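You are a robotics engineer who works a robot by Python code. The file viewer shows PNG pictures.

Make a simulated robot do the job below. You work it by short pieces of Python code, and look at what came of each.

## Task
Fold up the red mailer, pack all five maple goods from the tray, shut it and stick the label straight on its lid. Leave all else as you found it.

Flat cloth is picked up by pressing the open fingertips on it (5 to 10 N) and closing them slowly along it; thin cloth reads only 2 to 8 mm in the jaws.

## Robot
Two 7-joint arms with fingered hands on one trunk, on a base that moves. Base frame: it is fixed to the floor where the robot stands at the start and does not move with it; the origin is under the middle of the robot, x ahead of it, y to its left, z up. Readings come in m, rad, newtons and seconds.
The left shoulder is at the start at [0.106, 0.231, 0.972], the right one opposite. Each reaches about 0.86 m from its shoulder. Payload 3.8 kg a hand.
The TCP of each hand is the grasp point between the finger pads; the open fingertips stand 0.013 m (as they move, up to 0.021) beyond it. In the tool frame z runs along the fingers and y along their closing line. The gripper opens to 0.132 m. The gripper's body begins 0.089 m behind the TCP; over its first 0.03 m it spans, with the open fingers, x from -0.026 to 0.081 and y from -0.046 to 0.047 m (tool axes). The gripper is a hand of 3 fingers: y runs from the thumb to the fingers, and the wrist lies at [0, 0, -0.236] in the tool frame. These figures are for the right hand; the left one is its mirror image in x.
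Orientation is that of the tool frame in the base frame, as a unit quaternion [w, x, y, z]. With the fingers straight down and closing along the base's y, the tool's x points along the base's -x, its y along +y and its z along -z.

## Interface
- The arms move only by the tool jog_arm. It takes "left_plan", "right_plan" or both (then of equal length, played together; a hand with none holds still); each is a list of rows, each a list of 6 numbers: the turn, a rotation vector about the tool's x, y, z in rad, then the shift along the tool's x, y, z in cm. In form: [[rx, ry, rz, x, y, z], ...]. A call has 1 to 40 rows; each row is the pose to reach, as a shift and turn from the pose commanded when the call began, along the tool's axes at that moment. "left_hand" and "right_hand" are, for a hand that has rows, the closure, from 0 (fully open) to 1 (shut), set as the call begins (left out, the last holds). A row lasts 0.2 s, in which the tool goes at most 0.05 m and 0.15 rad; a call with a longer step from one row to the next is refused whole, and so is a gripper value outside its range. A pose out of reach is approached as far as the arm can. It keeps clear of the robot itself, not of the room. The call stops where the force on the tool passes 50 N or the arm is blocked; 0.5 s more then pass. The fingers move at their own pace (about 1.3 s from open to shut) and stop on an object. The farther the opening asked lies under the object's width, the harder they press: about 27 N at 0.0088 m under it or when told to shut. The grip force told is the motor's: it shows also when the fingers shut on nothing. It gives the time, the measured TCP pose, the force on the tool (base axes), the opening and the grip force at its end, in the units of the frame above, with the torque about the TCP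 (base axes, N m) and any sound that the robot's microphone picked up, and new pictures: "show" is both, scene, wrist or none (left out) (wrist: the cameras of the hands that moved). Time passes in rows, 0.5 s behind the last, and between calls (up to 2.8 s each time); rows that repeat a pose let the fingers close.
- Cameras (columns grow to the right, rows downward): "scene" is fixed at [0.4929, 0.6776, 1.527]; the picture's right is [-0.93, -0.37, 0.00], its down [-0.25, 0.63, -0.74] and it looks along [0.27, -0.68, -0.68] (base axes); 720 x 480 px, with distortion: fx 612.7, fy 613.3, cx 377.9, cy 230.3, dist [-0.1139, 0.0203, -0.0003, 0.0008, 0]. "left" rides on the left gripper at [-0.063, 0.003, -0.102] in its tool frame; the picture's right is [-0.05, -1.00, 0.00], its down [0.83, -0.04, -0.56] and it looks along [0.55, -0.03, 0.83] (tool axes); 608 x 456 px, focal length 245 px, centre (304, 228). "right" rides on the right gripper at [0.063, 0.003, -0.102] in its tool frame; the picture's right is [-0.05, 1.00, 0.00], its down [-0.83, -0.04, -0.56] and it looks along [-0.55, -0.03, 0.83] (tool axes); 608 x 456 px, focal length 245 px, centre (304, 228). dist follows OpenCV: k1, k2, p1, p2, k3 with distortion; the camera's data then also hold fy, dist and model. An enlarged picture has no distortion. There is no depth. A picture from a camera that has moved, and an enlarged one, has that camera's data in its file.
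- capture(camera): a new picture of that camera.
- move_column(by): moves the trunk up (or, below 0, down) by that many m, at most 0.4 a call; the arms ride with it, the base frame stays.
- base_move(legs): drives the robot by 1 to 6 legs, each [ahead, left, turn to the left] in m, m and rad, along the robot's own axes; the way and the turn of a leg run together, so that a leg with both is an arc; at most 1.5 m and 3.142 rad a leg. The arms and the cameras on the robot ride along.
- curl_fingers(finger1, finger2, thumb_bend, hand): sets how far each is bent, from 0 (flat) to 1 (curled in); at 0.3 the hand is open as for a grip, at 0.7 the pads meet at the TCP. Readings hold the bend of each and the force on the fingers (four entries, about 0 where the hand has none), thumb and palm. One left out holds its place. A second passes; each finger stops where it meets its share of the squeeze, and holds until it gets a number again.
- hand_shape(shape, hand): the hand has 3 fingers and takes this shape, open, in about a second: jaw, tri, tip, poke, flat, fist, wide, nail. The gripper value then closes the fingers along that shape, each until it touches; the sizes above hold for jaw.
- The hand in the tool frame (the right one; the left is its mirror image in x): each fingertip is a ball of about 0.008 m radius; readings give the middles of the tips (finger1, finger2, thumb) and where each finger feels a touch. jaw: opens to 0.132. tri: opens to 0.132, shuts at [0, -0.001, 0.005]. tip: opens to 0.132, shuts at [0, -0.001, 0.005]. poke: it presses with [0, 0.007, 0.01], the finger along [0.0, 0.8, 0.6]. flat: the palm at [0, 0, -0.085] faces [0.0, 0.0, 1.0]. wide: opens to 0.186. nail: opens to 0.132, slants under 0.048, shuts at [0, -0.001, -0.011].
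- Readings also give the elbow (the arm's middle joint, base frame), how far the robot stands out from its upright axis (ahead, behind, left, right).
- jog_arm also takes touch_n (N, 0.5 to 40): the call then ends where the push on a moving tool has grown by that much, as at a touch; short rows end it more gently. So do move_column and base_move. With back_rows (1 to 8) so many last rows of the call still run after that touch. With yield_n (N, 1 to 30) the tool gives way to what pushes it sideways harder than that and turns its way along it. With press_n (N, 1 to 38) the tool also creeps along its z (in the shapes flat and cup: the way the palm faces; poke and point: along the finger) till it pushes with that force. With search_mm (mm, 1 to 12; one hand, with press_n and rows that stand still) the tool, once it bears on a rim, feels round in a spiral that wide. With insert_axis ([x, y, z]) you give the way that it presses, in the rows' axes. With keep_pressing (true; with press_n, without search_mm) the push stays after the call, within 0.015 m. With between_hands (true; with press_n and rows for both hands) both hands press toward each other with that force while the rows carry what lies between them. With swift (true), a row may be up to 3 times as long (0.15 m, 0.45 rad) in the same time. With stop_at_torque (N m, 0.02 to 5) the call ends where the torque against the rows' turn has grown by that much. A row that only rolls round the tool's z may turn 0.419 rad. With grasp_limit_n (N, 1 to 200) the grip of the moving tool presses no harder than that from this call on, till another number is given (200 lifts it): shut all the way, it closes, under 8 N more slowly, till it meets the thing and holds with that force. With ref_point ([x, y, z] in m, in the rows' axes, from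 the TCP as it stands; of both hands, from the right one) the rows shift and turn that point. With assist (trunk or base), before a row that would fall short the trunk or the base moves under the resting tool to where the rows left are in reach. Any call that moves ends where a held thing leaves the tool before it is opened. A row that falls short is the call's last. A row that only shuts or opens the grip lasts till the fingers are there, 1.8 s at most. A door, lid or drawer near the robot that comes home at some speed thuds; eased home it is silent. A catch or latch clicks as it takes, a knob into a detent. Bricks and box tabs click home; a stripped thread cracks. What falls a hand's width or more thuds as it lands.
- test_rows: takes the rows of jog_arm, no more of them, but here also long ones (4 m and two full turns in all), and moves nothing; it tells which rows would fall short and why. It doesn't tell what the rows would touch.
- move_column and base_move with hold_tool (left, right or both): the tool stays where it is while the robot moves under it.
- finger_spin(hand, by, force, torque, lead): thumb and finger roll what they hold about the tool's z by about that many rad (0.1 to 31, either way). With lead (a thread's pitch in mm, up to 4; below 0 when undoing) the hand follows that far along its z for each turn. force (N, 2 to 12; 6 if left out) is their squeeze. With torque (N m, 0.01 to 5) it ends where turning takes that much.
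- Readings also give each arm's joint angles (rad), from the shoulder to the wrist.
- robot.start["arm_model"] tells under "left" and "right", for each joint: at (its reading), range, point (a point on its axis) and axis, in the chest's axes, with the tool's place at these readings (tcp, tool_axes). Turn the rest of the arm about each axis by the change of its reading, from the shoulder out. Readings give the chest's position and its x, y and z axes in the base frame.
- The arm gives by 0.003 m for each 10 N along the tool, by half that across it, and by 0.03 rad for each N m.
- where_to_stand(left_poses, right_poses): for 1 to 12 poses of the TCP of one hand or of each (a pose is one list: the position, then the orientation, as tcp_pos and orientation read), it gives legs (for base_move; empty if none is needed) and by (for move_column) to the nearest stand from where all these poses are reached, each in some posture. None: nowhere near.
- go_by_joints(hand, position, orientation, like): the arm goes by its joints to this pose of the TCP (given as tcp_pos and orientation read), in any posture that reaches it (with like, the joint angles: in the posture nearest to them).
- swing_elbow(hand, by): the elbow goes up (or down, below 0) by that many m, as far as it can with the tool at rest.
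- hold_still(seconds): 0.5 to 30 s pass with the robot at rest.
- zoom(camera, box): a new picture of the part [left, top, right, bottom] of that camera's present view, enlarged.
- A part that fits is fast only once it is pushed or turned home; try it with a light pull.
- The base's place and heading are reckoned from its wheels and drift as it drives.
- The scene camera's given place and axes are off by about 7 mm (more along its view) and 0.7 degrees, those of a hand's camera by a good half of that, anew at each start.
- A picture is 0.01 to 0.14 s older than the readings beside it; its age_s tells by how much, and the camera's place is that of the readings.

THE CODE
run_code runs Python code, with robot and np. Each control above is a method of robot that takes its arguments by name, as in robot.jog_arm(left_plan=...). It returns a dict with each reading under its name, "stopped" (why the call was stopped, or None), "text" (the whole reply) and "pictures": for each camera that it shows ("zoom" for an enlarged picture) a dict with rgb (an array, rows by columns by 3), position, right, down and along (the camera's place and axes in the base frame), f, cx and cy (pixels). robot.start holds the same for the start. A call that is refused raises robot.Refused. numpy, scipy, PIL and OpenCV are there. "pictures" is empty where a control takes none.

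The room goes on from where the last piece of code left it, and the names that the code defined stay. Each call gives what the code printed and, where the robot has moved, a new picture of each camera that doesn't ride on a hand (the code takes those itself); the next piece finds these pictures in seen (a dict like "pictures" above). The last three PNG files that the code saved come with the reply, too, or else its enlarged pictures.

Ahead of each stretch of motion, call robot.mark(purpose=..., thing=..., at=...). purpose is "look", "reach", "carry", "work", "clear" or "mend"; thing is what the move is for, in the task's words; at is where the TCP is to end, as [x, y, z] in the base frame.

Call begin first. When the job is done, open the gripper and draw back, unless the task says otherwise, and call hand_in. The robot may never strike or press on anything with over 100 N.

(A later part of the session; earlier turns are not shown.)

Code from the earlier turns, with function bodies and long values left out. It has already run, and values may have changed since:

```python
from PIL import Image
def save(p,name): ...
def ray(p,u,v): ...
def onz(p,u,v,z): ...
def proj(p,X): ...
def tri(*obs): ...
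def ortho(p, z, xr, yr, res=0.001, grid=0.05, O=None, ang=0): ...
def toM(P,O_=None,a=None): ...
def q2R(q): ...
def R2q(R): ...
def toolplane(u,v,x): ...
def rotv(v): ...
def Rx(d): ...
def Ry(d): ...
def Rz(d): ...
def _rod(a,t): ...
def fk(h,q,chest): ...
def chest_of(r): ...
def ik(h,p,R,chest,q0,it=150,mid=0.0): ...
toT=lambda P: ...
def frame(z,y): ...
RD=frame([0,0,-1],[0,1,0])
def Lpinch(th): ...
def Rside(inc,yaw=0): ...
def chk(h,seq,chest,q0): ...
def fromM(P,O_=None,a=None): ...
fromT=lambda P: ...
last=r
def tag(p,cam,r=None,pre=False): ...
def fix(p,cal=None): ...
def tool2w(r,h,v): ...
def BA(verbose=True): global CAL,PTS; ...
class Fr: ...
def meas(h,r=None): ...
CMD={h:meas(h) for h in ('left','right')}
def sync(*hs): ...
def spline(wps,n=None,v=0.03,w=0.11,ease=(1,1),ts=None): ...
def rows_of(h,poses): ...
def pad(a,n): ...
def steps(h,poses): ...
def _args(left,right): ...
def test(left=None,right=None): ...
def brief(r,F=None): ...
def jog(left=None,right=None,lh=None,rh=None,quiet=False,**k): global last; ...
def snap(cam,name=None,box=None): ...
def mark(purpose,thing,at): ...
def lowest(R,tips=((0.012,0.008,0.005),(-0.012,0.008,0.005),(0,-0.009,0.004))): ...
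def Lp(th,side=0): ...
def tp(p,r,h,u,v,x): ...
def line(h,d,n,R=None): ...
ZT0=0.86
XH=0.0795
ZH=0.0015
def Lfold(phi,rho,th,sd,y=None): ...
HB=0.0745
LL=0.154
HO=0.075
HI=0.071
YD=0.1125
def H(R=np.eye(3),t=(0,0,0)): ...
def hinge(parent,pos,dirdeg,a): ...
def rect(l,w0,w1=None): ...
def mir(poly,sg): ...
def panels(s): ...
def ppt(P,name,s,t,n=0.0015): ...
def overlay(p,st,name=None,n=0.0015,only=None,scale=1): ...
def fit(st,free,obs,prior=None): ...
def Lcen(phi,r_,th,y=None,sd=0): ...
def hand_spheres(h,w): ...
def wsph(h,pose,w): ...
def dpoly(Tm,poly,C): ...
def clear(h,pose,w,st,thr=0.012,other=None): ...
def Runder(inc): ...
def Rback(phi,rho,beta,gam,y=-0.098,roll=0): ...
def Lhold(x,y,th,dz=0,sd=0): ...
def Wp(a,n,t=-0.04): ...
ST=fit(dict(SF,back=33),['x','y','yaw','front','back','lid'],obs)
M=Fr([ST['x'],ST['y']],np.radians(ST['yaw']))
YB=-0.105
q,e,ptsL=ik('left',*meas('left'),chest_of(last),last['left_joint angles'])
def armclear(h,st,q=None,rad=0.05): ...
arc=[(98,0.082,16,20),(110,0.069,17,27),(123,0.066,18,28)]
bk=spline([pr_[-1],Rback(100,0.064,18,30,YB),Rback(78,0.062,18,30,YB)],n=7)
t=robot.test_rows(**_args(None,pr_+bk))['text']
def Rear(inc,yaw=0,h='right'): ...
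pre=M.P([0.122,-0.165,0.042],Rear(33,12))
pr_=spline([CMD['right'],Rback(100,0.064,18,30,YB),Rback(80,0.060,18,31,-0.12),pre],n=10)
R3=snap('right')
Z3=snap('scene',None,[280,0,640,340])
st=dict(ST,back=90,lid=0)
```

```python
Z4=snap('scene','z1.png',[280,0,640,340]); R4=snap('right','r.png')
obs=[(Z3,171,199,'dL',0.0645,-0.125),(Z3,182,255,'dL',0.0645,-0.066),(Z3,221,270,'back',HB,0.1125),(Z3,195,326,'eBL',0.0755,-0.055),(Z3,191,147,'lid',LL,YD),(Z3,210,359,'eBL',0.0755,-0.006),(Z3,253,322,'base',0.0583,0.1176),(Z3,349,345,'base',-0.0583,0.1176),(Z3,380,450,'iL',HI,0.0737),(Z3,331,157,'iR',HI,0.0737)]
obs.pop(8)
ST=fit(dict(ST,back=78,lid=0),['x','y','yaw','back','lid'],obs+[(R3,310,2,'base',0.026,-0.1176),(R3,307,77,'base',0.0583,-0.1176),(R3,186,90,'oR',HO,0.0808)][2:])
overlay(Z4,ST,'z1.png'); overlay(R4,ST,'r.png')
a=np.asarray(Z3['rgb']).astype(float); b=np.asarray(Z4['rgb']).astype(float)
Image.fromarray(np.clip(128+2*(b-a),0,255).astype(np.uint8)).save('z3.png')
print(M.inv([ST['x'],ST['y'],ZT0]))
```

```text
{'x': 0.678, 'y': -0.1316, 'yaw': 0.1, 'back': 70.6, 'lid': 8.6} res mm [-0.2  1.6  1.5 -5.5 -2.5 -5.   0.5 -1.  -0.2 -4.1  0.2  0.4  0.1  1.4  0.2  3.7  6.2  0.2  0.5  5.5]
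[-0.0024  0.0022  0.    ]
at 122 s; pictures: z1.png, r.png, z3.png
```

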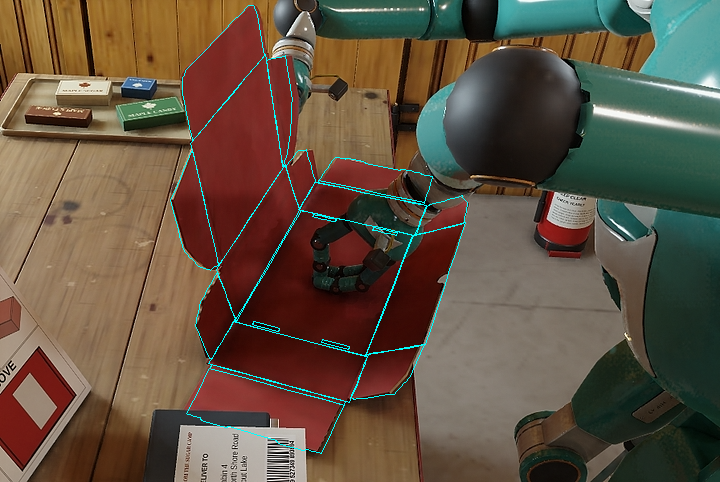

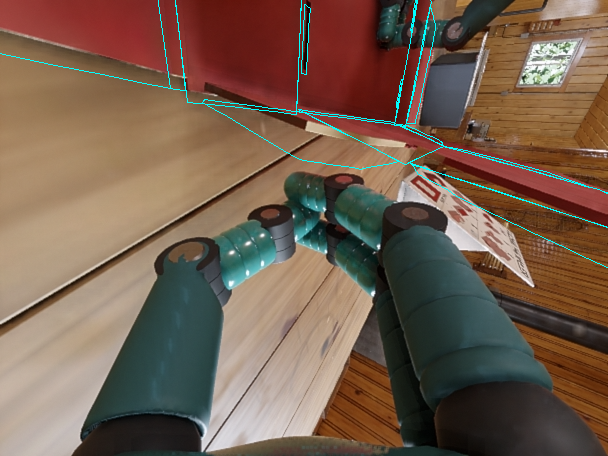

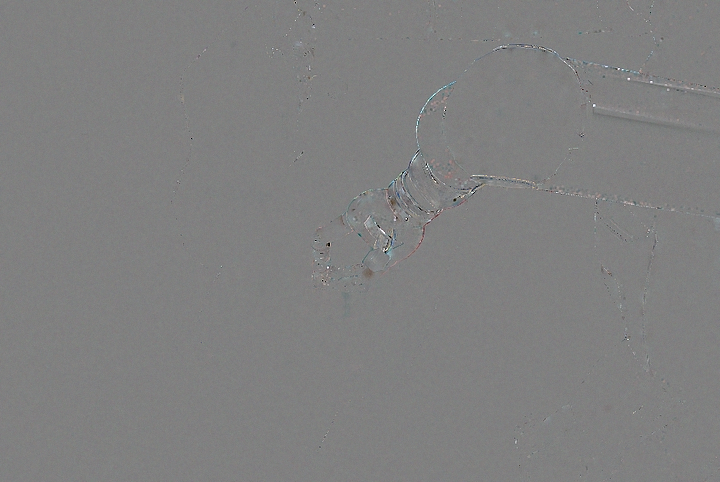

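```python
ST.update(x=0.679,y=-0.1328,yaw=0.5,back=73,lid=6,eBR=10)
M=Fr([ST['x'],ST['y']],np.radians(ST['yaw']))
def Lopen(x,y,dz,sd=0,th=90): return M.P([x,y,0.003+0.0128+dz],Lp(th,sd))
lp=spline([meas('left'),M.P([-0.005,0.035,0.05],Lp(64)),M.P([-0.005,0.14,0.07],Lp(80)),Lopen(0,0.232,0.025),Lopen(0,0.24,0.004)],n=14)
for i,x in enumerate(lp): print(M.inv(x[0]),clear('left',x,min(0.1,0.02*i),ST,thr=0.012))
arc=[(70,0.060,18,29),(90,0.062,19,28),(120,0.064,23,26),(146,0.064,30,24)]
for a in arc: print(a,M.inv(Rback(*a,YB)[0]),clear('right',Rback(*a,YB),0,dict(ST,back=max(a[0],73),eBR=5),other=(lp[-1],0.1)),clear('left',lp[-1],0.1,dict(ST,back=a[0])))
rp0=spline([CMD['right'],Rback(66,0.060,18,29,-0.115),Rback(68,0.060,18,29,YB)],n=8)
print([clear('right',x,0,ST) for x in rp0])
test(lp+[Lopen(0,0.24,-0.006)],[CMD['right']]*7+rp0+spline([Rback(*a,YB) for a in arc],n=16))
q,e,_=ik('left',*lp[-1],chest_of(last),last['left_joint angles']); print(armclear('left',dict(ST,back=146),q))
```

```text
[-0.0007  0.0204  0.0205] [('base', 'f2_tip', 7), ('table', 'f2_tip', 10)]
[-0.0033  0.0258  0.0367] []
[-0.005   0.0361  0.0507] []
[-0.0052  0.0532  0.0579] []
[-0.0053  0.0763  0.0636] []
[-0.0052  0.1024  0.0676] []
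[-0.0051  0.1283  0.0697] []
[-0.0047  0.1519  0.0694] []
[-0.0034  0.1775  0.0654] []
[-0.0017  0.2025  0.058 ] []
[-0.0004  0.2225  0.0484] []
[0.     0.2331 0.0394] []
[0.     0.238  0.0277] []
[-0.      0.24    0.0198] [('iL', 'f1_tip', 4), ('table', 'f1_tip', 7)]
(70, 0.06, 18, 29) [ 0.1212 -0.1043  0.052 ] [('back', 'f1_tip', 3), ('eBR', 'f1_d', 9), ('lid', 'f1_d', 4), ('dR', 'f1_d', 5)] [('iL', 'f1_tip', 4), ('table', 'f1_tip', 7)]
(90, 0.062, 19, 28) [ 0.1014 -0.1041  0.0651] [('back', 'f1_tip', 0), ('eBR', 'f1_d', 7), ('lid', 'f1_d', 0), ('dR', 'f1_d', 1)] [('iL', 'f1_tip', 4), ('table', 'f1_tip', 7)]
(120, 0.064, 23, 26) [ 0.0657 -0.1033  0.0691] [('back', 'f1_tip', 0), ('eBR', 'f1_d', 7), ('lid', 'f1_d', 1), ('dR', 'f1_d', 2)] [('dL', 'box', 11), ('iL', 'f1_tip', 4), ('table', 'f1_tip', 7)]
(146, 0.064, 30, 24) [ 0.0374 -0.1019  0.0559] [('back', 'f1_tip', 0), ('eBR', 'f1_d', 8), ('lid', 'f1_d', 1), ('dR', 'f1_d', 2)] [('iL', 'f1_tip', 4), ('table', 'f1_tip', 7)]
[[('eBR', 'f1_d', 11)], [], [], [], [('eBR', 'f1_tip', 11), ('dR', 'f1_d', 11)], [('back', 'f1_tip', 8), ('eBR', 'f1_tip', 8), ('dR', 'f1_d', 10)], [('back', 'f1_tip', 7), ('eBR', 'f1_tip', 9), ('lid', 'f1_d', 9), ('dR', 'f1_d', 10)], [('back', 'f1_tip', 5), ('eBR', 'f1_d', 11), ('lid', 'f1_d', 7), ('dR', 'f1_d', 7)]]
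left 15 rows, max step 0.026 m 0.070 rad
right 31 rows, max step 0.012 m 0.099 rad
every row is in reach
left fingertips at the last pose, as now bent (base frame): [[0.679, 0.12, 0.867], [0.679, 0.096, 0.867], [0.682, 0.108, 0.866]]
right fingertips at the last pose, as now bent (base frame): [[0.713, -0.24, 0.904], [0.723, -0.227, 0.922], [0.718, -0.235, 0.914]]
(139, 'dL')
at 124 s; pictures: scene
```

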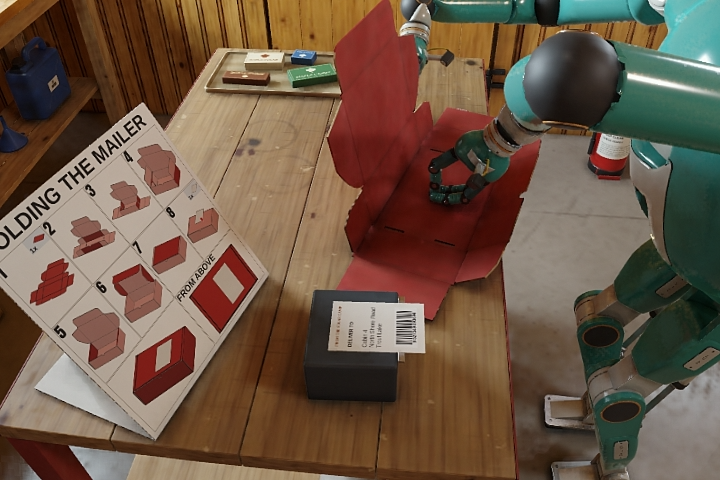

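```python
mark('reach','left side flap of the red mailer',Lopen(0,0.24,0)[0])
r=jog(lp[:3],quiet=True)
l2=lp[3:]+[Lopen(0,0.24,-0.001),Lopen(0,0.24,-0.006)]
r=jog(l2+[l2[-1]]*2,[CMD['right']]*5+rp0,lh=0.24)
print(r['left_finger forces'],[(k,r[k]) for k in r if 'touch' in k or 'mean' in k])
L3=snap('left'); Z3=snap('scene',None,[280,0,640,340]); overlay(Z3,ST,'z1.png'); overlay(L3,ST,'l.png')
```

```text
>> ["left joints allow a turn about the tool's z of: [5.236, -2.094]"]
t 129.8 stopped: None []
  left at [0.0007 0.2402 0.0168] z [-0.01  0.   -1.  ] off cmd mm [0.7 0.2 7. ] F [ 0.1  0.4 14.9] T [-0.12  0.43 -0.02] w 0.1004 g 0.0 q [ 2.04  1.08 -1.98  1.6  -1.23  1.09  0.49]
  right at [ 0.1236 -0.1056  0.0502] z [-0.43  0.84 -0.32] off cmd mm [ 0.7 -1.3 -0.3] F [0.8 0.3 0.3] T [ 0.01 -0.03  0.03] w 0.0003 g 27.1 q [ 1.1   0.76 -0.51  1.01  2.2  -1.52 -1.15]
  >> ["left joints allow a turn about the tool's z of: [3.491, -2.793]", "right joints allow a turn about the tool's z of: [4.363, -1.92]"]
[1.1, 9.9, 0.1, 0.0, 4.2, 0.0] [('left_mean force', [0.37, 1.3, 15.65]), ('left_touch', [[-0.011, 0.0624, 0.0138], [0.0124, 0.0623, 0.0136], [0.0006, -0.0653, 0.0129]]), ('right_mean force', [-0.06, -0.07, -0.15])]
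at 130 s; pictures: scene, z1.png, l.png
```

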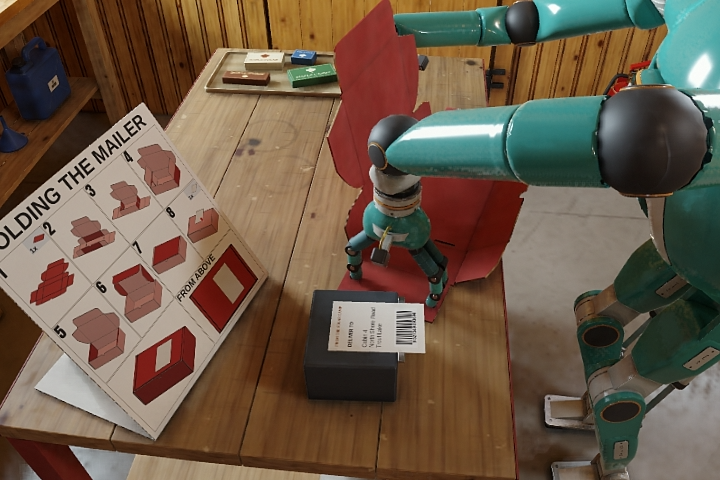

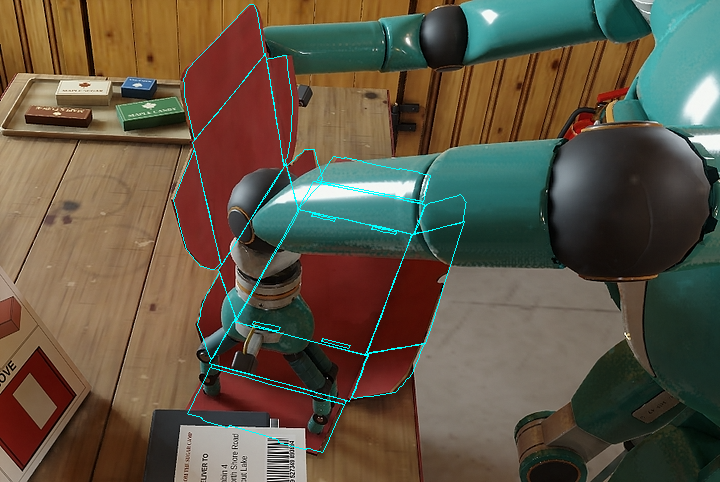

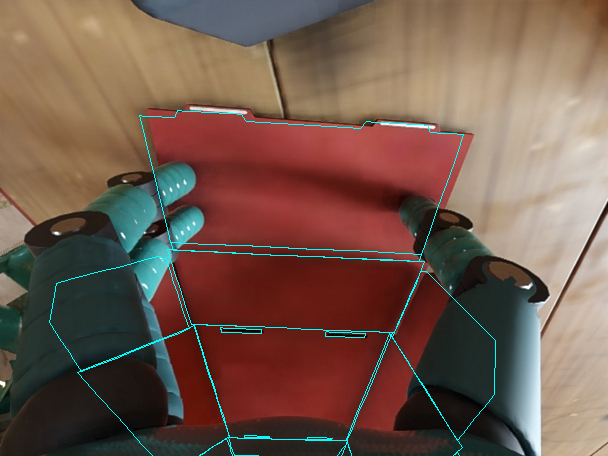

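```python
lh_=Lopen(0,0.24,-0.0105,th=91.5)
arc=[(90,0.066,19,27),(120,0.068,23,25),(146,0.067,30,23)]
pr_=[CMD['right']]+spline([CMD['right']]+[Rback(*a,-0.10) for a in arc],n=13)
mark('work','back wall of the red mailer',pr_[-1][0])
r=jog(spline([CMD['left'],lh_],n=2),pr_+[pr_[-1]])
print(r['left_finger forces'],[(k,r[k]) for k in r if 'touch' in k or 'mean' in k])
R3=snap('right'); L3=snap('left'); Z3=snap('scene',None,[280,0,640,340]); st=dict(ST,back=146,lid=8,eBR=0)
overlay(Z3,st,'z1.png'); overlay(R3,st,'r.png'); overlay(L3,st,'l.png')
```

```text
t 133.5 stopped: None []
  left at [0.0006 0.2401 0.0169] z [-0.  0. -1.] off cmd mm [ 0.6  0.1 11.6] F [-3.1  1.9 23.4] T [-0.08 -0.31 -0.08] w 0.1002 g 0.1 q [ 2.04  1.08 -1.98  1.59 -1.23  1.09  0.49]
  right at [ 0.0367 -0.0975  0.0628] z [ 0.03  0.82 -0.58] off cmd mm [ 1.7 -0.6  5.2] F [ 4.5  1.3 10.5] T [-0.01  0.04  0.01] w 0.0003 g 27.3 q [ 0.76  1.06 -0.45  2.06  1.56 -0.91 -1.54]
  >> ["left joints allow a turn about the tool's z of: [3.491, -2.793]", "right joints allow a turn about the tool's z of: [4.538, -1.396]"]
[1.6, 7.2, 0.0, 0.0, 13.8, 0.0] [('left_touch', [[-0.0109, 0.0614, 0.0147], [0.0134, 0.0617, 0.0135], [0.0005, -0.0661, 0.0132]]), ('right_touch', [[0.0189, 0.0186, -0.0058], None, None])]
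at 134 s; pictures: scene, z1.png, r.png, l.png
```

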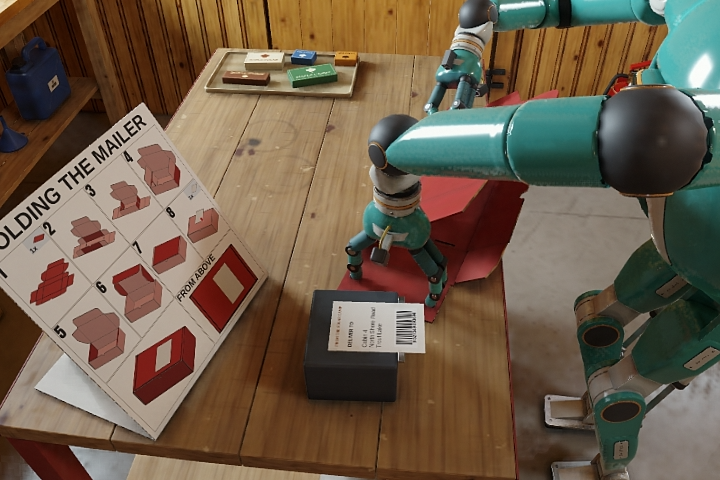

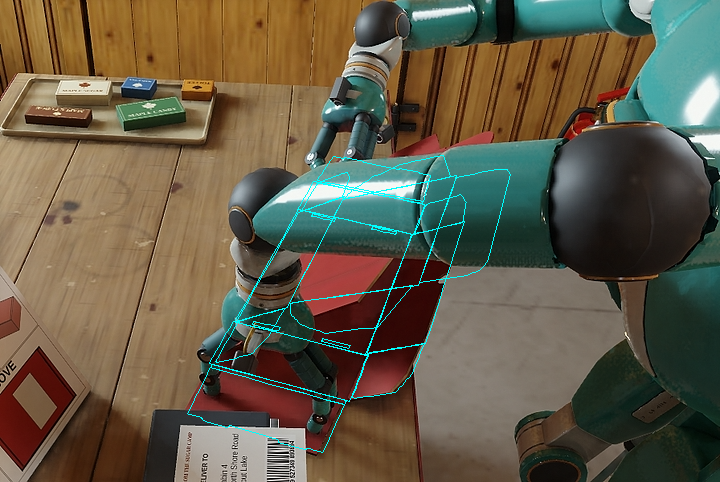

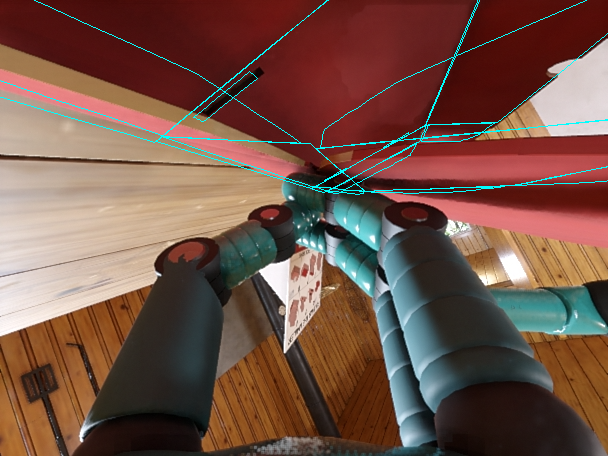

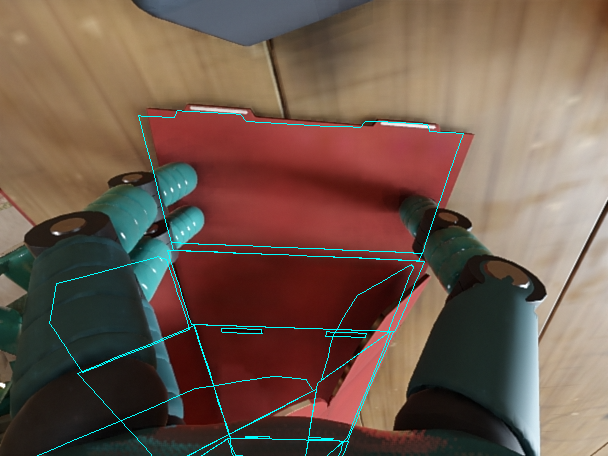

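```python
pre=M.P([0.118,-0.15,0.052],Rear(33,15))
pr_=spline([meas('right'),Rback(120,0.068,23,25,-0.10),Rback(90,0.064,19,28,-0.105),Rback(76,0.062,18,30,-0.12),pre],n=13)
print(steps('right',pr_))
mark('clear','back wall of the red mailer',pre[0])
r=jog(None,pr_)
R3=snap('right'); L3=snap('left'); Z3=snap('scene',None,[280,0,640,340]); st=dict(ST,back=83,lid=6,eBR=10)
overlay(Z3,st,'z1.png'); overlay(R3,st,'r.png'); overlay(L3,st,'l.png')
```

```text
(np.float64(0.013911666966552777), 0.13777281263697214)
t 137.7 stopped: None []
  left at [0.0011 0.241  0.016 ] z [-0.01  0.   -1.  ] off cmd mm [ 1.1  1.  10.7] F [-2.5  1.1 20.4] T [-0.09 -0.23 -0.08] w 0.0991 g 0.2 q [ 2.04  1.08 -1.98  1.59 -1.23  1.09  0.48]
  right at [ 0.1177 -0.1529  0.051 ] z [-0.21  0.81 -0.54] off cmd mm [-0.3 -2.9 -1. ] F [-0.6 -0.2 -0.4] T [-0.01 -0.02  0.01] w 0.0003 g 27.8 q [ 0.95  1.01 -0.48  1.45  2.05 -1.27 -1.22]
  >> ["right joints allow a turn about the tool's z of: [4.712, -1.745]"]
at 138 s; pictures: scene, z1.png, r.png, l.png
```

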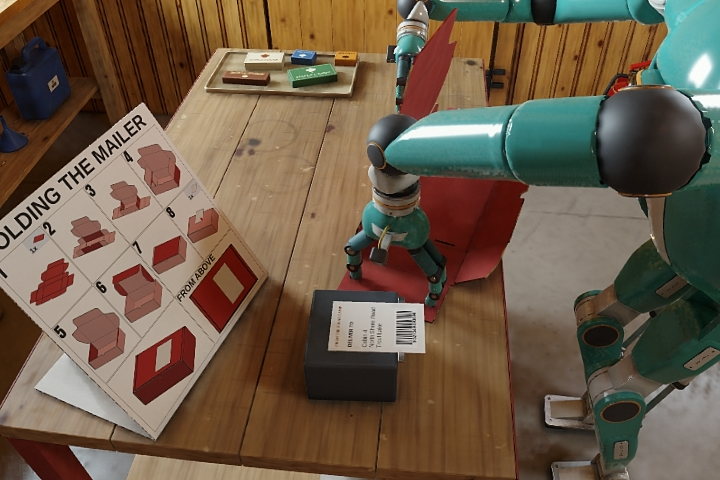

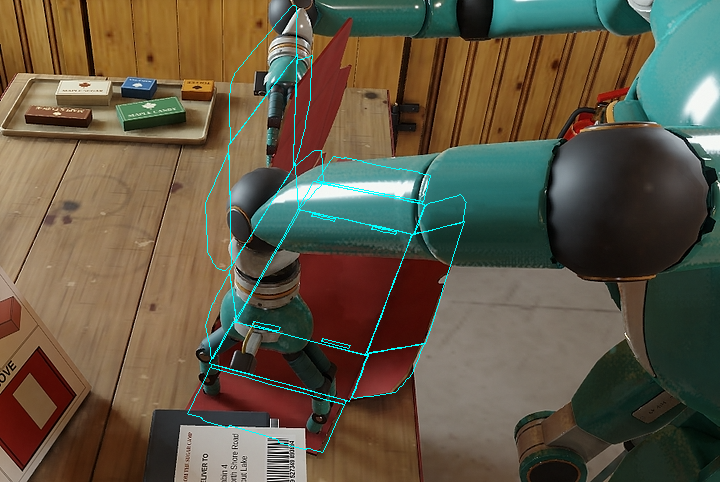

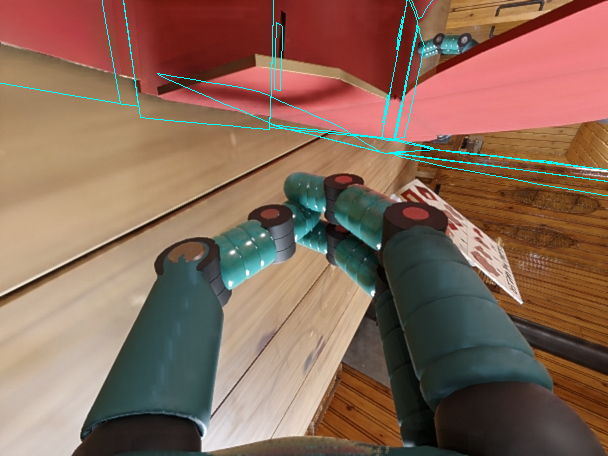

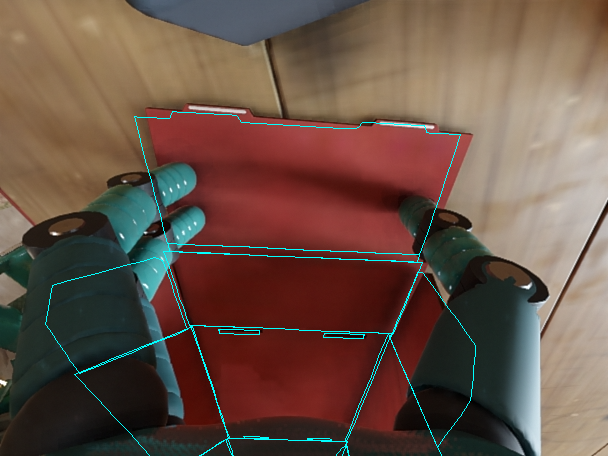

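```python
obs=[(R3,157,88,'eBR',0.0755,0.0075),(R3,257,55,'eBR',0.0755,0.055),(R3,340,67,'eBR',0.0505,0.0675),(R3,403,98,'back',HB,-0.1125),(R3,284,11,'base',0.026,-0.1176),(R3,135,80,'iR',0,0.077),(R3,138,93,'oR',HO,0.0808),
(Z3,352,17,'tuck',0.068,-0.088),(Z3,349,68,'dR',0.0645,0.125),(L3,148,108,'iL',HI,0.0737),(L3,473,134,'iL',HI,-0.0737)]
ST=fit(dict(ST,back=98,eBR=20),['x','y','yaw','back','lid','eBR'],obs)
overlay(Z3,ST,'z1.png'); overlay(R3,ST,'r.png'); overlay(L3,ST,'l.png')
```

```text
{'x': 0.6766, 'y': -0.1295, 'yaw': -1.1, 'back': 98.8, 'lid': 1.5, 'eBR': -1.3} res mm [-0.8  0.  -1.3 -0.2 -0.8  0.8 -1.4 -0.2 -0.6  2.1 -7.3 -1.2  1.   0.3 -0.9  1.9  3.3 -3.7 -2.8 -2.2  0.4 -0.8]
at 138 s; pictures: z1.png, r.png, l.png
```

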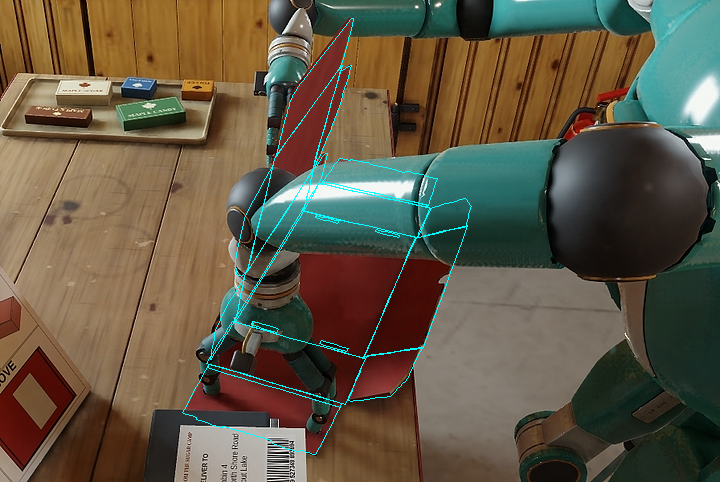

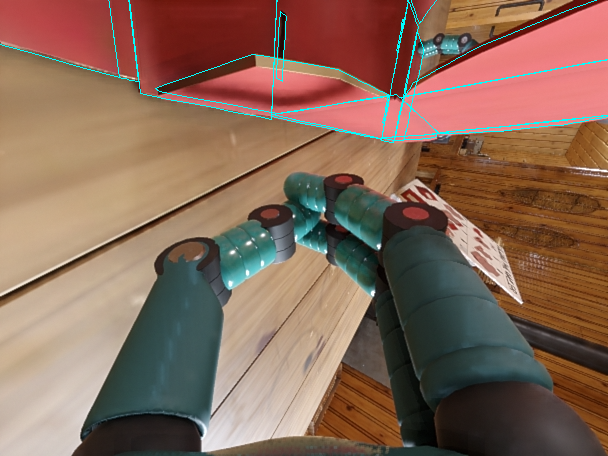

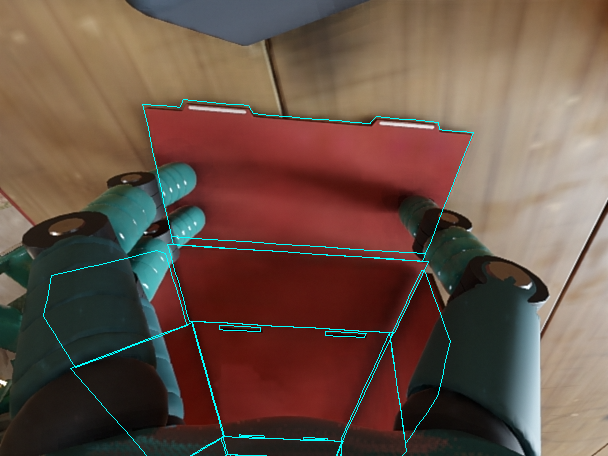

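```python
ST.update(x=0.6775,y=-0.1315,yaw=-0.4,eBR=0,lid=2)
M=Fr([ST['x'],ST['y']],np.radians(ST['yaw']))
TIP2=np.array([-0.012,0,0.0036])
def Rin(phi,rho,R,y=-0.09):
    a=np.radians(phi); s=np.array([np.cos(a),0,np.sin(a)]); n=np.array([-np.sin(a),0,np.cos(a)])
    return M.P(np.array([XH,y,ZH])+rho*s+0.0095*n-R@TIP2,R)
Ri=Ry(-24)@Rear(58,0)
w=[CMD['right'],M.P([0.108,-0.215,0.05],Rear(36,8)),M.P([0.06,-0.228,0.05],Rear(40,0)),M.P([0.025,-0.19,0.055],Ry(-14)@Rear(46,0)),Rin(112,0.058,Ri),Rin(99,0.058,Ri)]
pa=spline(w,n=17,ease=(1,0)); pb=spline([w[-1],Rin(81,0.058,Ri)],n=4,ease=(0,1))
for x in pa: print(M.inv(x[0]),clear('right',x,0,ST))
print(clear('right',pb[-1],0,dict(ST,back=81)))
def Ropen(x,y,dz): return M.P([x,y,0.003+0.0135+dz],RD)
ph=spline([pb[-1],M.P([0.03,-0.07,0.06],Ry(-10)@Rear(78)),Ropen(0.012,-0.045,0.004)],n=9)
for i,x in enumerate(ph): print(M.inv(x[0]),clear('right',x,min(0.09,0.02*i),dict(ST,back=88)))
test(None,pa+pb+ph)
```

```text
[ 0.1217 -0.1588  0.0517] []
[ 0.1207 -0.1731  0.0512] []
[ 0.118  -0.1904  0.0506] []
[ 0.113  -0.2068  0.0501] []
[ 0.1059 -0.2167  0.05  ] []
[ 0.0874 -0.2235  0.05  ] []
[ 0.0657 -0.2276  0.05  ] []
[ 0.0519 -0.2263  0.0504] []
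[ 0.0395 -0.2181  0.052 ] []
[ 0.0297 -0.2056  0.0539] []
[ 0.0251 -0.1919  0.055 ] []
[ 0.0252 -0.1751  0.0546] []
[ 0.0262 -0.1512  0.0534] []
[ 0.0281 -0.1258  0.0519] [('dR', 'box', 10)]
[ 0.031  -0.1044  0.0505] [('dR', 'box', 5)]
[ 0.0352 -0.0927  0.0497] [('dR', 'box', 5)]
[ 0.0488 -0.0919  0.0552] [('back', 'f2_tip', 0), ('eBR', 'th_m', 12), ('lid', 'f2_d', 4), ('dR', 'box', -9)]
[('back', 'f2_tip', 0), ('eBR', 'th_d', 12), ('lid', 'f2_d', 7)]
[ 0.0627 -0.0906  0.0587] [('back', 'f2_tip', -3), ('eBR', 'th_m', 10), ('lid', 'f2_d', 2), ('dR', 'box', 5)]
[ 0.055  -0.0874  0.0594] [('back', 'f2_tip', 7), ('lid', 'f2_d', 10), ('dR', 'box', 9)]
[ 0.0466 -0.0828  0.0598] []
[ 0.0388 -0.0773  0.06  ] []
[ 0.0314 -0.0713  0.06  ] []
[ 0.0246 -0.0643  0.0557] []
[ 0.0184 -0.0558  0.0415] []
[ 0.0141 -0.0488  0.0278] [('base', 'th_tip', 11)]
[ 0.012  -0.045   0.0205] [('base', 'f1_tip', 5), ('table', 'f1_tip', 8)]
right 30 rows, max step 0.026 m 0.094 rad
every row is in reach
right fingertips at the last pose, as now bent (base frame): [[0.677, -0.179, 0.877], [0.701, -0.178, 0.877], [0.689, -0.179, 0.879]]
at 140 s; pictures: scene
```

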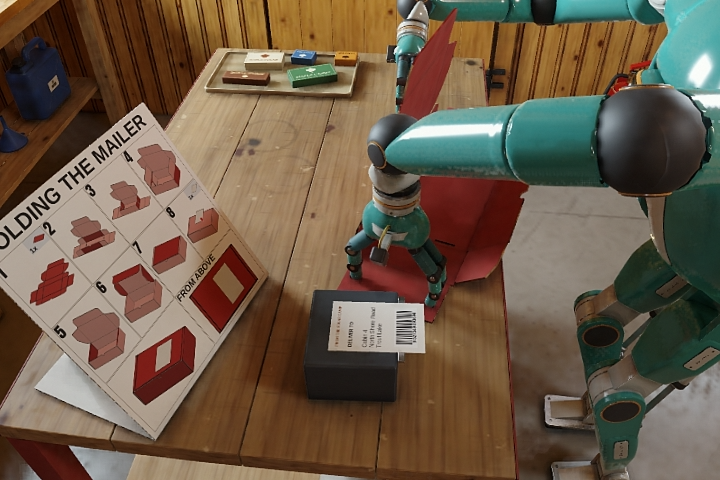

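```python
Ri=Ry(-32)@Rear(54,0)
w=[CMD['right'],M.P([0.108,-0.215,0.05],Rear(36,8)),M.P([0.06,-0.228,0.05],Rear(39,-3)),M.P([0.025,-0.19,0.055],Ry(-18)@Rear(44,0)),Rin(110,0.058,Ri),Rin(99,0.058,Ri)]
pa=spline(w,n=16,ease=(1,0)); pb=spline([w[-1],Rin(79,0.058,Ry(-26)@Rear(56,0))],n=4,ease=(0,1))
print([clear('right',x,0,ST,thr=0.008) for x in pa[-5:]],steps('right',pa+pb))
mark('work','back wall of the red mailer',pb[-1][0])
r=jog(None,pa+pb+[pb[-1]]*2); print([(k,r[k]) for k in r if 'touch' in k or 'mean' in k])
R3=snap('right'); overlay(R3,dict(ST,back=79),'z2.png')
pc=spline([pb[-1],M.P([0.028,-0.07,0.06],Ry(-16)@Rear(72))],n=5)
mark('reach','base of the red mailer',Ropen(0.012,-0.045,0)[0])
r=jog(None,pc)
R3=snap('right'); L3=snap('left'); Z3=snap('scene',None,[280,0,640,340]); st=dict(ST,back=86)
overlay(Z3,st,'z1.png'); overlay(R3,st,'r.png')
```

```text
[[], [], [], [], [('back', 'f2_tip', 0), ('lid', 'f2_d', 5), ('dR', 'box', 4)]] (np.float64(0.02854713176518517), 0.07955109318775858)
t 145.2 stopped: None []
  left at [-0.0012  0.2396  0.0164] z [-0.01  0.   -1.  ] off cmd mm [ 1.1  0.9 11.1] F [-1.   0.6 21.8] T [ 0.05 -0.21  0.03] w 0.1025 g 6.4 q [ 2.05  1.08 -1.98  1.6  -1.23  1.09  0.49]
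  right at [ 0.0693 -0.0933  0.0565] z [ 0.36  0.57 -0.74] off cmd mm [ 0.1 -1.3 -1.2] F [ 0.1  0.7 -0.1] T [-0.01  0.01  0.01] w 0.0003 g 27.0 q [ 0.99  1.02 -0.65  2.22  0.92 -1.2  -0.16]
  >> ["right joints allow a turn about the tool's z of: [4.363, -4.538]"]
[('left_mean force', [-0.55, 0.58, 20.56]), ('left_touch', [[-0.0101, 0.0615, 0.0142], [0.014, 0.0628, 0.0144], [0.0017, -0.0648, 0.0126]]), ('right_mean force', [-0.15, -0.05, 0.1])]
t 146.9 stopped: None []
  left at [-0.0013  0.2396  0.0158] z [-0.01  0.01 -1.  ] off cmd mm [ 1.   0.9 10.5] F [-0.7  1.2 20.9] T [ 0.03 -0.16 -0.01] w 0.0998 g 0.9 q [ 2.05  1.08 -1.98  1.6  -1.23  1.09  0.49]
  right at [ 0.0274 -0.0721  0.0584] z [ 0.27  0.31 -0.91] off cmd mm [-0.6 -2.1 -1.6] F [-0.6 -0.4  0.6] T [-0.01 -0.03 -0.03] w 0.0003 g 26.9 q [ 1.27  0.83 -0.78  2.15  1.05 -1.64  0.06]
  >> ["right joints allow a turn about the tool's z of: [3.142, -3.316]"]
at 147 s; pictures: scene, z2.png, z1.png, r.png
```

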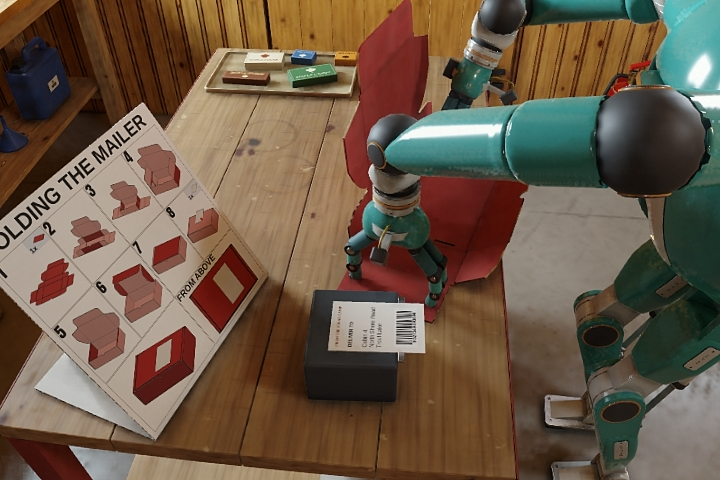

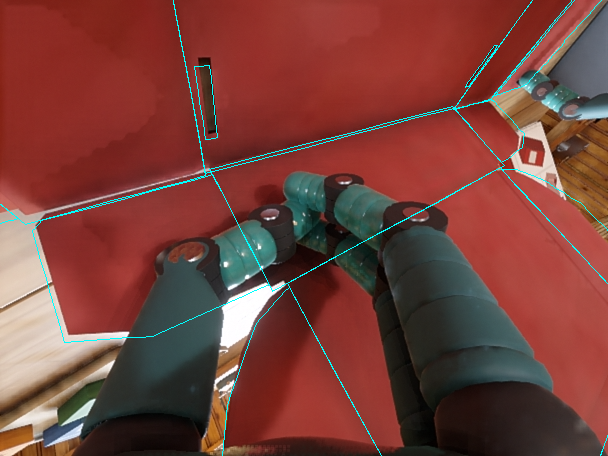

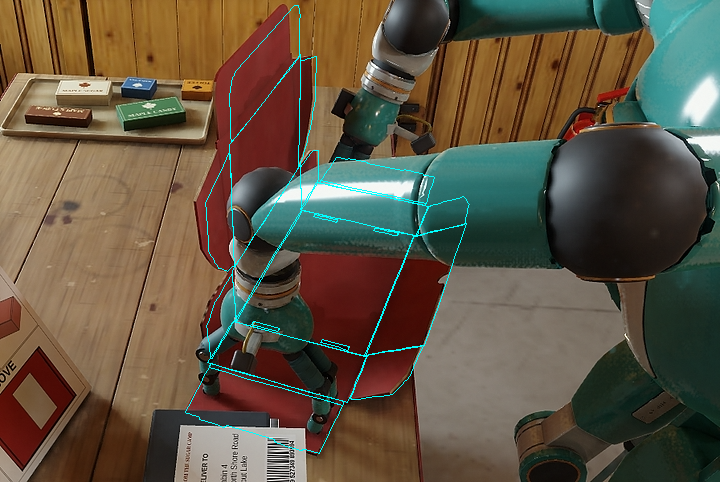

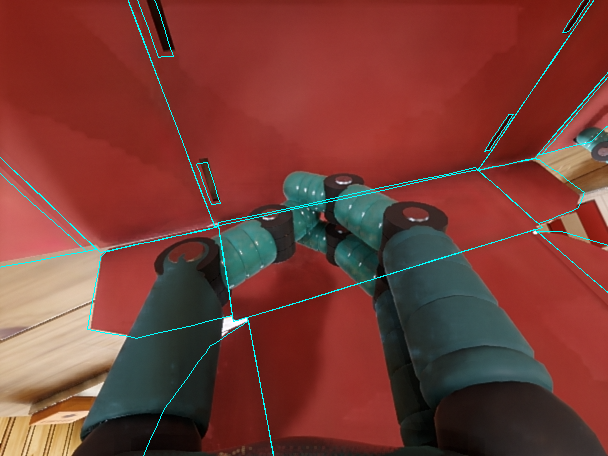

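```python
obs=[(Z3,194,205,'dL',0.0645,-0.125),(Z3,216,150,'lid',LL,YD),(Z3,287,5,'tuck',0.068,-0.088),(R3,249,319,'back',HB,-0.1125),(R3,541,232,'back',HB,0.1125),(R3,90,326,'eBR',0.0755,0.055),(R3,205,159,'base',0.026,-0.1176),(R3,216,202,'base',0.0583,-0.1176),(R3,168,52,'base',-0.026,-0.1176),(R3,510,116,'base',0.026,0.1176),(R3,488,151,'base',0.0583,0.1176),(R3,566,32,'base',-0.026,0.1176),(L3,148,108,'iL',HI,0.0737),(L3,473,134,'iL',HI,-0.0737),(Z3,399,392,'eFL',0.0755,0.055)]
ST=fit(dict(ST,back=82),['x','y','yaw','back','lid','front'],obs); M=Fr([ST['x'],ST['y']],np.radians(ST['yaw']))
rh_=Ropen(0.014,-0.045,-0.009)
ph=spline([CMD['right'],Ropen(0.016,-0.05,0.02),Ropen(0.014,-0.045,0.003)],n=6,ease=(1,0))+[Ropen(0.014,-0.045,-0.003),rh_]
YP=0.085
def Lf(phi,rho,th,sd=0): return Lfold(phi,rho,th,sd,YP)
lp=spline([meas('left'),Lopen(-0.01,0.235,0.04),M.P([-0.08,0.16,0.095],Lp(82)),M.P([-0.127,YP+0.005,0.075],Lp(73)),M.P([-0.128,YP,0.035],Lp(68)),Lf(22,0.064,68)],n=17)
for i,x in enumerate(lp): print(M.inv(x[0]),clear('left',x,max(0.053,0.1-0.01*i),ST,other=(rh_,0.09)))
farc=[(22,0.064,68),(45,0.06,72,2),(70,0.058,78,4),(95,0.057,84,6),(128,0.058,90,8)]
for a in farc: print(a,M.inv(Lf(*a)[0]),clear('left',Lf(*a),0.053,dict(ST,front=max(a[0],31)),other=(rh_,0.09)),clear('right',rh_,0.09,dict(ST,front=a[0])))
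test([CMD['left']]*6+lp+spline([Lf(*a) for a in farc],n=14),ph)
```

```text
{'x': 0.6769, 'y': -0.1303, 'yaw': -0.8, 'back': 83.8, 'lid': 1.8, 'front': 35.3} res mm [ 3.2 -3.2  4.7 -6.3 -1.9 -0.7  0.  -0.7 -9.3 -0.2 -0.7  2.4 -1.2  1.2  0.4  0.1  0.   0.3  1.9 -1.4 -0.7 -0.   1.   0.5 -1.4 -1.4  0.5 -0.6 -9.5  0.9]
[-0.0031  0.2382  0.0245] [('iL', 'th_tip', 9), ('table', 'th_tip', 12)]
[-0.005   0.2374  0.038 ] []
[-0.0088  0.2356  0.053 ] []
[-0.016   0.2306  0.0647] []
[-0.028   0.2191  0.0753] []
[-0.0429  0.2034  0.0843] []
[-0.0588  0.1855  0.091 ] []
[-0.0738  0.1678  0.0946] []
[-0.0869  0.151   0.0946] []
[-0.1015  0.1306  0.0919] []
[-0.1152  0.1102  0.0869] []
[-0.1247  0.0948  0.08  ] []
[-0.1273  0.0885  0.0691] []
[-0.1279  0.0859  0.0462] []
[-0.128   0.085   0.0351] []
[-0.1205  0.0849  0.0339] []
[-0.1123  0.085   0.0337] []
(22, 0.064, 68) [-0.1123  0.085   0.0337] [('front', 'f2_d', 8)] [('base', 'f1_tip', -8), ('table', 'f1_tip', -5)]
(45, 0.06, 72, 2) [-0.0975  0.0852  0.0519] [('front', 'f2_tip', 0)] [('base', 'f1_tip', -8), ('table', 'f1_tip', -5)]
(70, 0.058, 78, 4) [-0.076   0.0853  0.0639] [('front', 'f2_tip', 1)] [('base', 'f1_tip', -8), ('table', 'f1_tip', -5)]
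(95, 0.057, 84, 6) [-0.051   0.0855  0.0668] [('front', 'f1_tip', 1)] [('base', 'f1_tip', -8), ('table', 'f1_tip', -5)]
(128, 0.058, 90, 8) [-0.018   0.0857  0.0574] [('front', 'f1_tip', 0)] [('base', 'f1_tip', -8), ('table', 'f1_tip', -5)]
left 37 rows, max step 0.025 m 0.040 rad
right 8 rows, max step 0.021 m 0.088 rad
left hand would fall short: row 21 (row 21: joint 3, 4 at its end (1 is at the shoulder); short by 0.009 m and 0.035 rad; another posture of the arm reaches the last pose; with assist the robot looks for a place from which the rows are in reach)
left fingertips at the last pose, as now bent (base frame): [[0.602, -0.032, 0.911], [0.601, -0.056, 0.914], [0.72, -0.045, 0.914]]
right fingertips at the last pose, as now bent (base frame): [[0.678, -0.178, 0.864], [0.702, -0.177, 0.864], [0.69, -0.178, 0.866]]
at 149 s; pictures: scene
```

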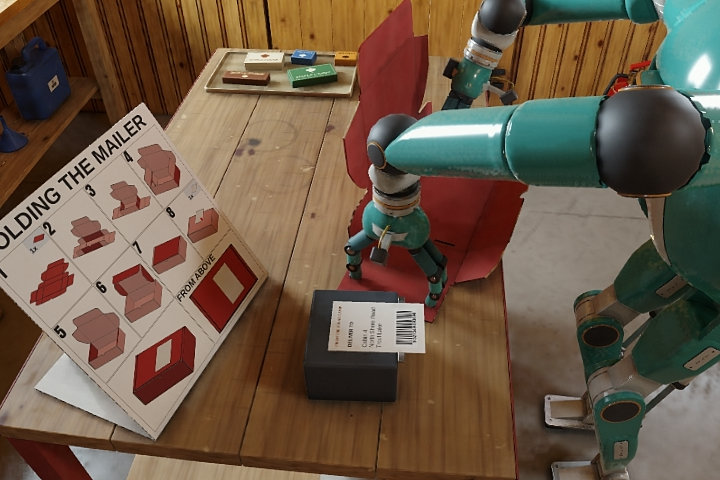

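```python
YP=0.08
lp=spline([meas('left'),Lopen(-0.01,0.235,0.04),M.P([-0.08,0.16,0.095],Lp(84)),M.P([-0.125,YP+0.005,0.075],Lp(78,-4)),M.P([-0.125,YP,0.034],Lp(74,-6)),Lf(23,0.063,73,-5)],n=17)
farc=[(23,0.063,73,-5),(45,0.06,74,-1),(70,0.058,78,3),(95,0.057,84,6),(128,0.058,90,8)]
print([clear('left',x,0.053,ST,thr=0.015) for x in lp[-6:]])
t=robot.test_rows(**_args([CMD['left']]*6+lp+spline([Lf(*a) for a in farc],n=14),ph))['text']; print(t.split('\n')[0])
if 'short' not in t:
    mark('reach','base of the red mailer',rh_[0])
    r=jog(None,ph,rh=0.32); print(r['right_finger forces'])
    mark('reach','front wall of the red mailer',lp[-1][0])
    r=jog(lp[:3],quiet=True); r=jog(lp[3:],lh=0.6)
    print(r['right_finger forces'])
    R3=snap('right'); L3=snap('left'); Z3=snap('scene',None,[300,40,620,340])
    overlay(Z3,ST,'z1.png'); overlay(R3,ST,'r.png'); overlay(L3,ST,'l.png')
```

```text
[[], [('front', 'f2_tip', 14)], [('front', 'f1_tip', 11)], [], [], [('front', 'f1_d', 10)]]
every row is in reach
t 153.4 stopped: None []
  left at [-0.0024  0.2375  0.016 ] z [-0.01  0.   -1.  ] off cmd mm [ 1.   0.  10.7] F [ 0.1  1.4 19.8] T [ 0.03 -0.09 -0.06] w 0.0999 g 0.5 q [ 2.04  1.07 -1.98  1.58 -1.23  1.09  0.48]
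  right at [ 0.0157 -0.045   0.0166] z [ 0.01  0.01 -1.  ] off cmd mm [1.7 0.  9.1] F [-0.4 -1.5 21.7] T [-0.    0.07 -0.02] w 0.0869 g 0.0 q [ 1.48  0.64 -1.02  1.72  1.32 -1.73  0.06]
  >> ["right joints allow a turn about the tool's z of: [2.967, -2.967]"]
[8.4, 3.5, 0.0, 0.0, 10.1, 0.1]
  >> ["left joints allow a turn about the tool's z of: [3.491, -2.793]", 'stopped in row 3 (left hand): the held thing left the tool; the commanded pose is now the measured one']
t 157.7 stopped: None []
  left at [-0.1107  0.0787  0.0313] z [ 0.29  0.09 -0.95] off cmd mm [-1.  -0.9 -0.4] F [-0.4 -0.3  0.4] T [-0.04 -0.01  0.02] w 0.0526 g 0.2 q [ 2.23  0.98 -2.    2.41 -1.93  1.04  1.68]
  right at [ 0.0169 -0.0449  0.0163] z [ 0.    0.01 -1.  ] off cmd mm [2.9 0.1 8.8] F [ 0.6 -0.4  6.2] T [-0.07  0.03  0.01] w 0.0898 g 0.0 q [ 1.48  0.64 -1.01  1.72  1.32 -1.74  0.06]
  >> ["left joints allow a turn about the tool's z of: [5.061, -1.396]"]
[2.2, 0.6, 0.1, 0.0, 2.8, 0.0]
at 158 s; pictures: scene, z1.png, r.png, l.png
```

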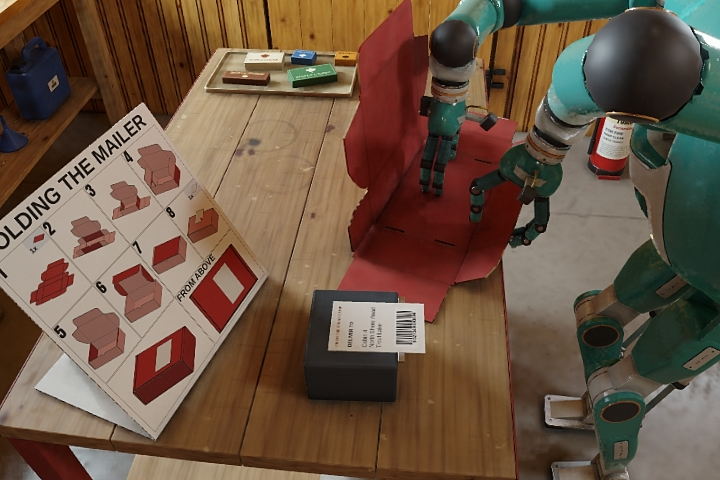

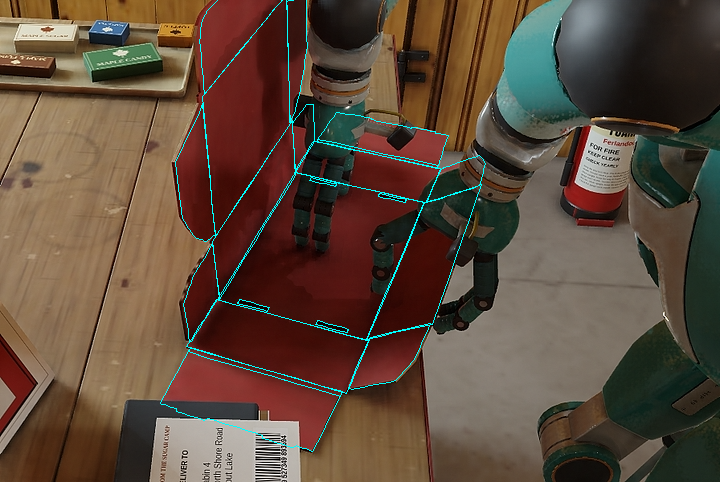

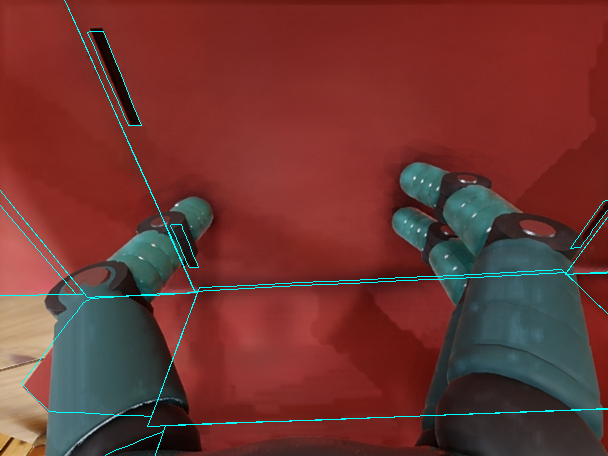

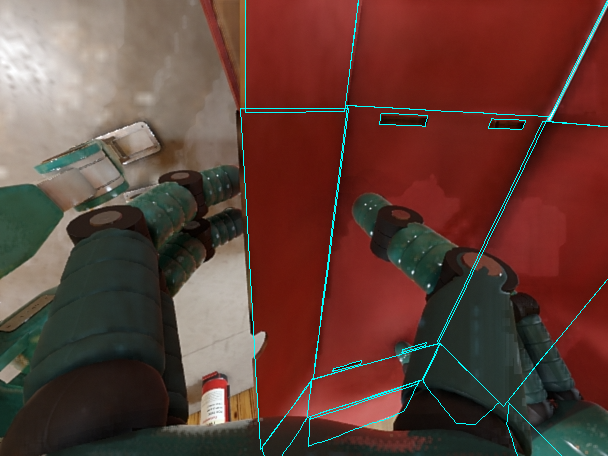

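```python
p,R=meas('right'); CMD['right']=(p-[0,0,0.0025],CMD['right'][1])
pr_=line('right',[0,0,-0.006],2)
pl=[CMD['left']]+spline([CMD['left']]+[Lf(*a) for a in farc[1:]],n=14)
mark('work','front wall of the red mailer',pl[-1][0])
r=jog(pl+[pl[-1]],pr_); print(r['left_finger forces'])
R3=snap('right'); L3=snap('left'); Z3=snap('scene',None,[300,40,620,340]); st=dict(ST,front=128)
overlay(Z3,st,'z1.png'); overlay(R3,st,'r.png'); overlay(L3,st,'l.png')
```

```text
t 161.3 stopped: None []
  left at [-0.0208  0.0799  0.0568] z [-0.   -0.14 -0.99] off cmd mm [-2.8 -0.8 -0.6] F [-4.6  1.3  1.3] T [ 0.05  0.09 -0.06] w 0.0521 g 0.1 q [ 2.12  0.96 -1.86  1.8  -1.16  1.04  0.78]
  right at [ 0.0173 -0.0444  0.0164] z [ 0.01  0.01 -1.  ] off cmd mm [0.4 0.4 8.6] F [ 2.  -2.  16.5] T [-0.09  0.08 -0.08] w 0.0898 g 0.0 q [ 1.48  0.63 -1.02  1.71  1.32 -1.74  0.06]
  >> ["left joints allow a turn about the tool's z of: [3.84, -2.618]", "right joints allow a turn about the tool's z of: [2.967, -2.967]"]
[3.3, 1.6, 0.1, 0.0, 0.0, 0.1]
at 161 s; pictures: scene, z1.png, r.png, l.png
```

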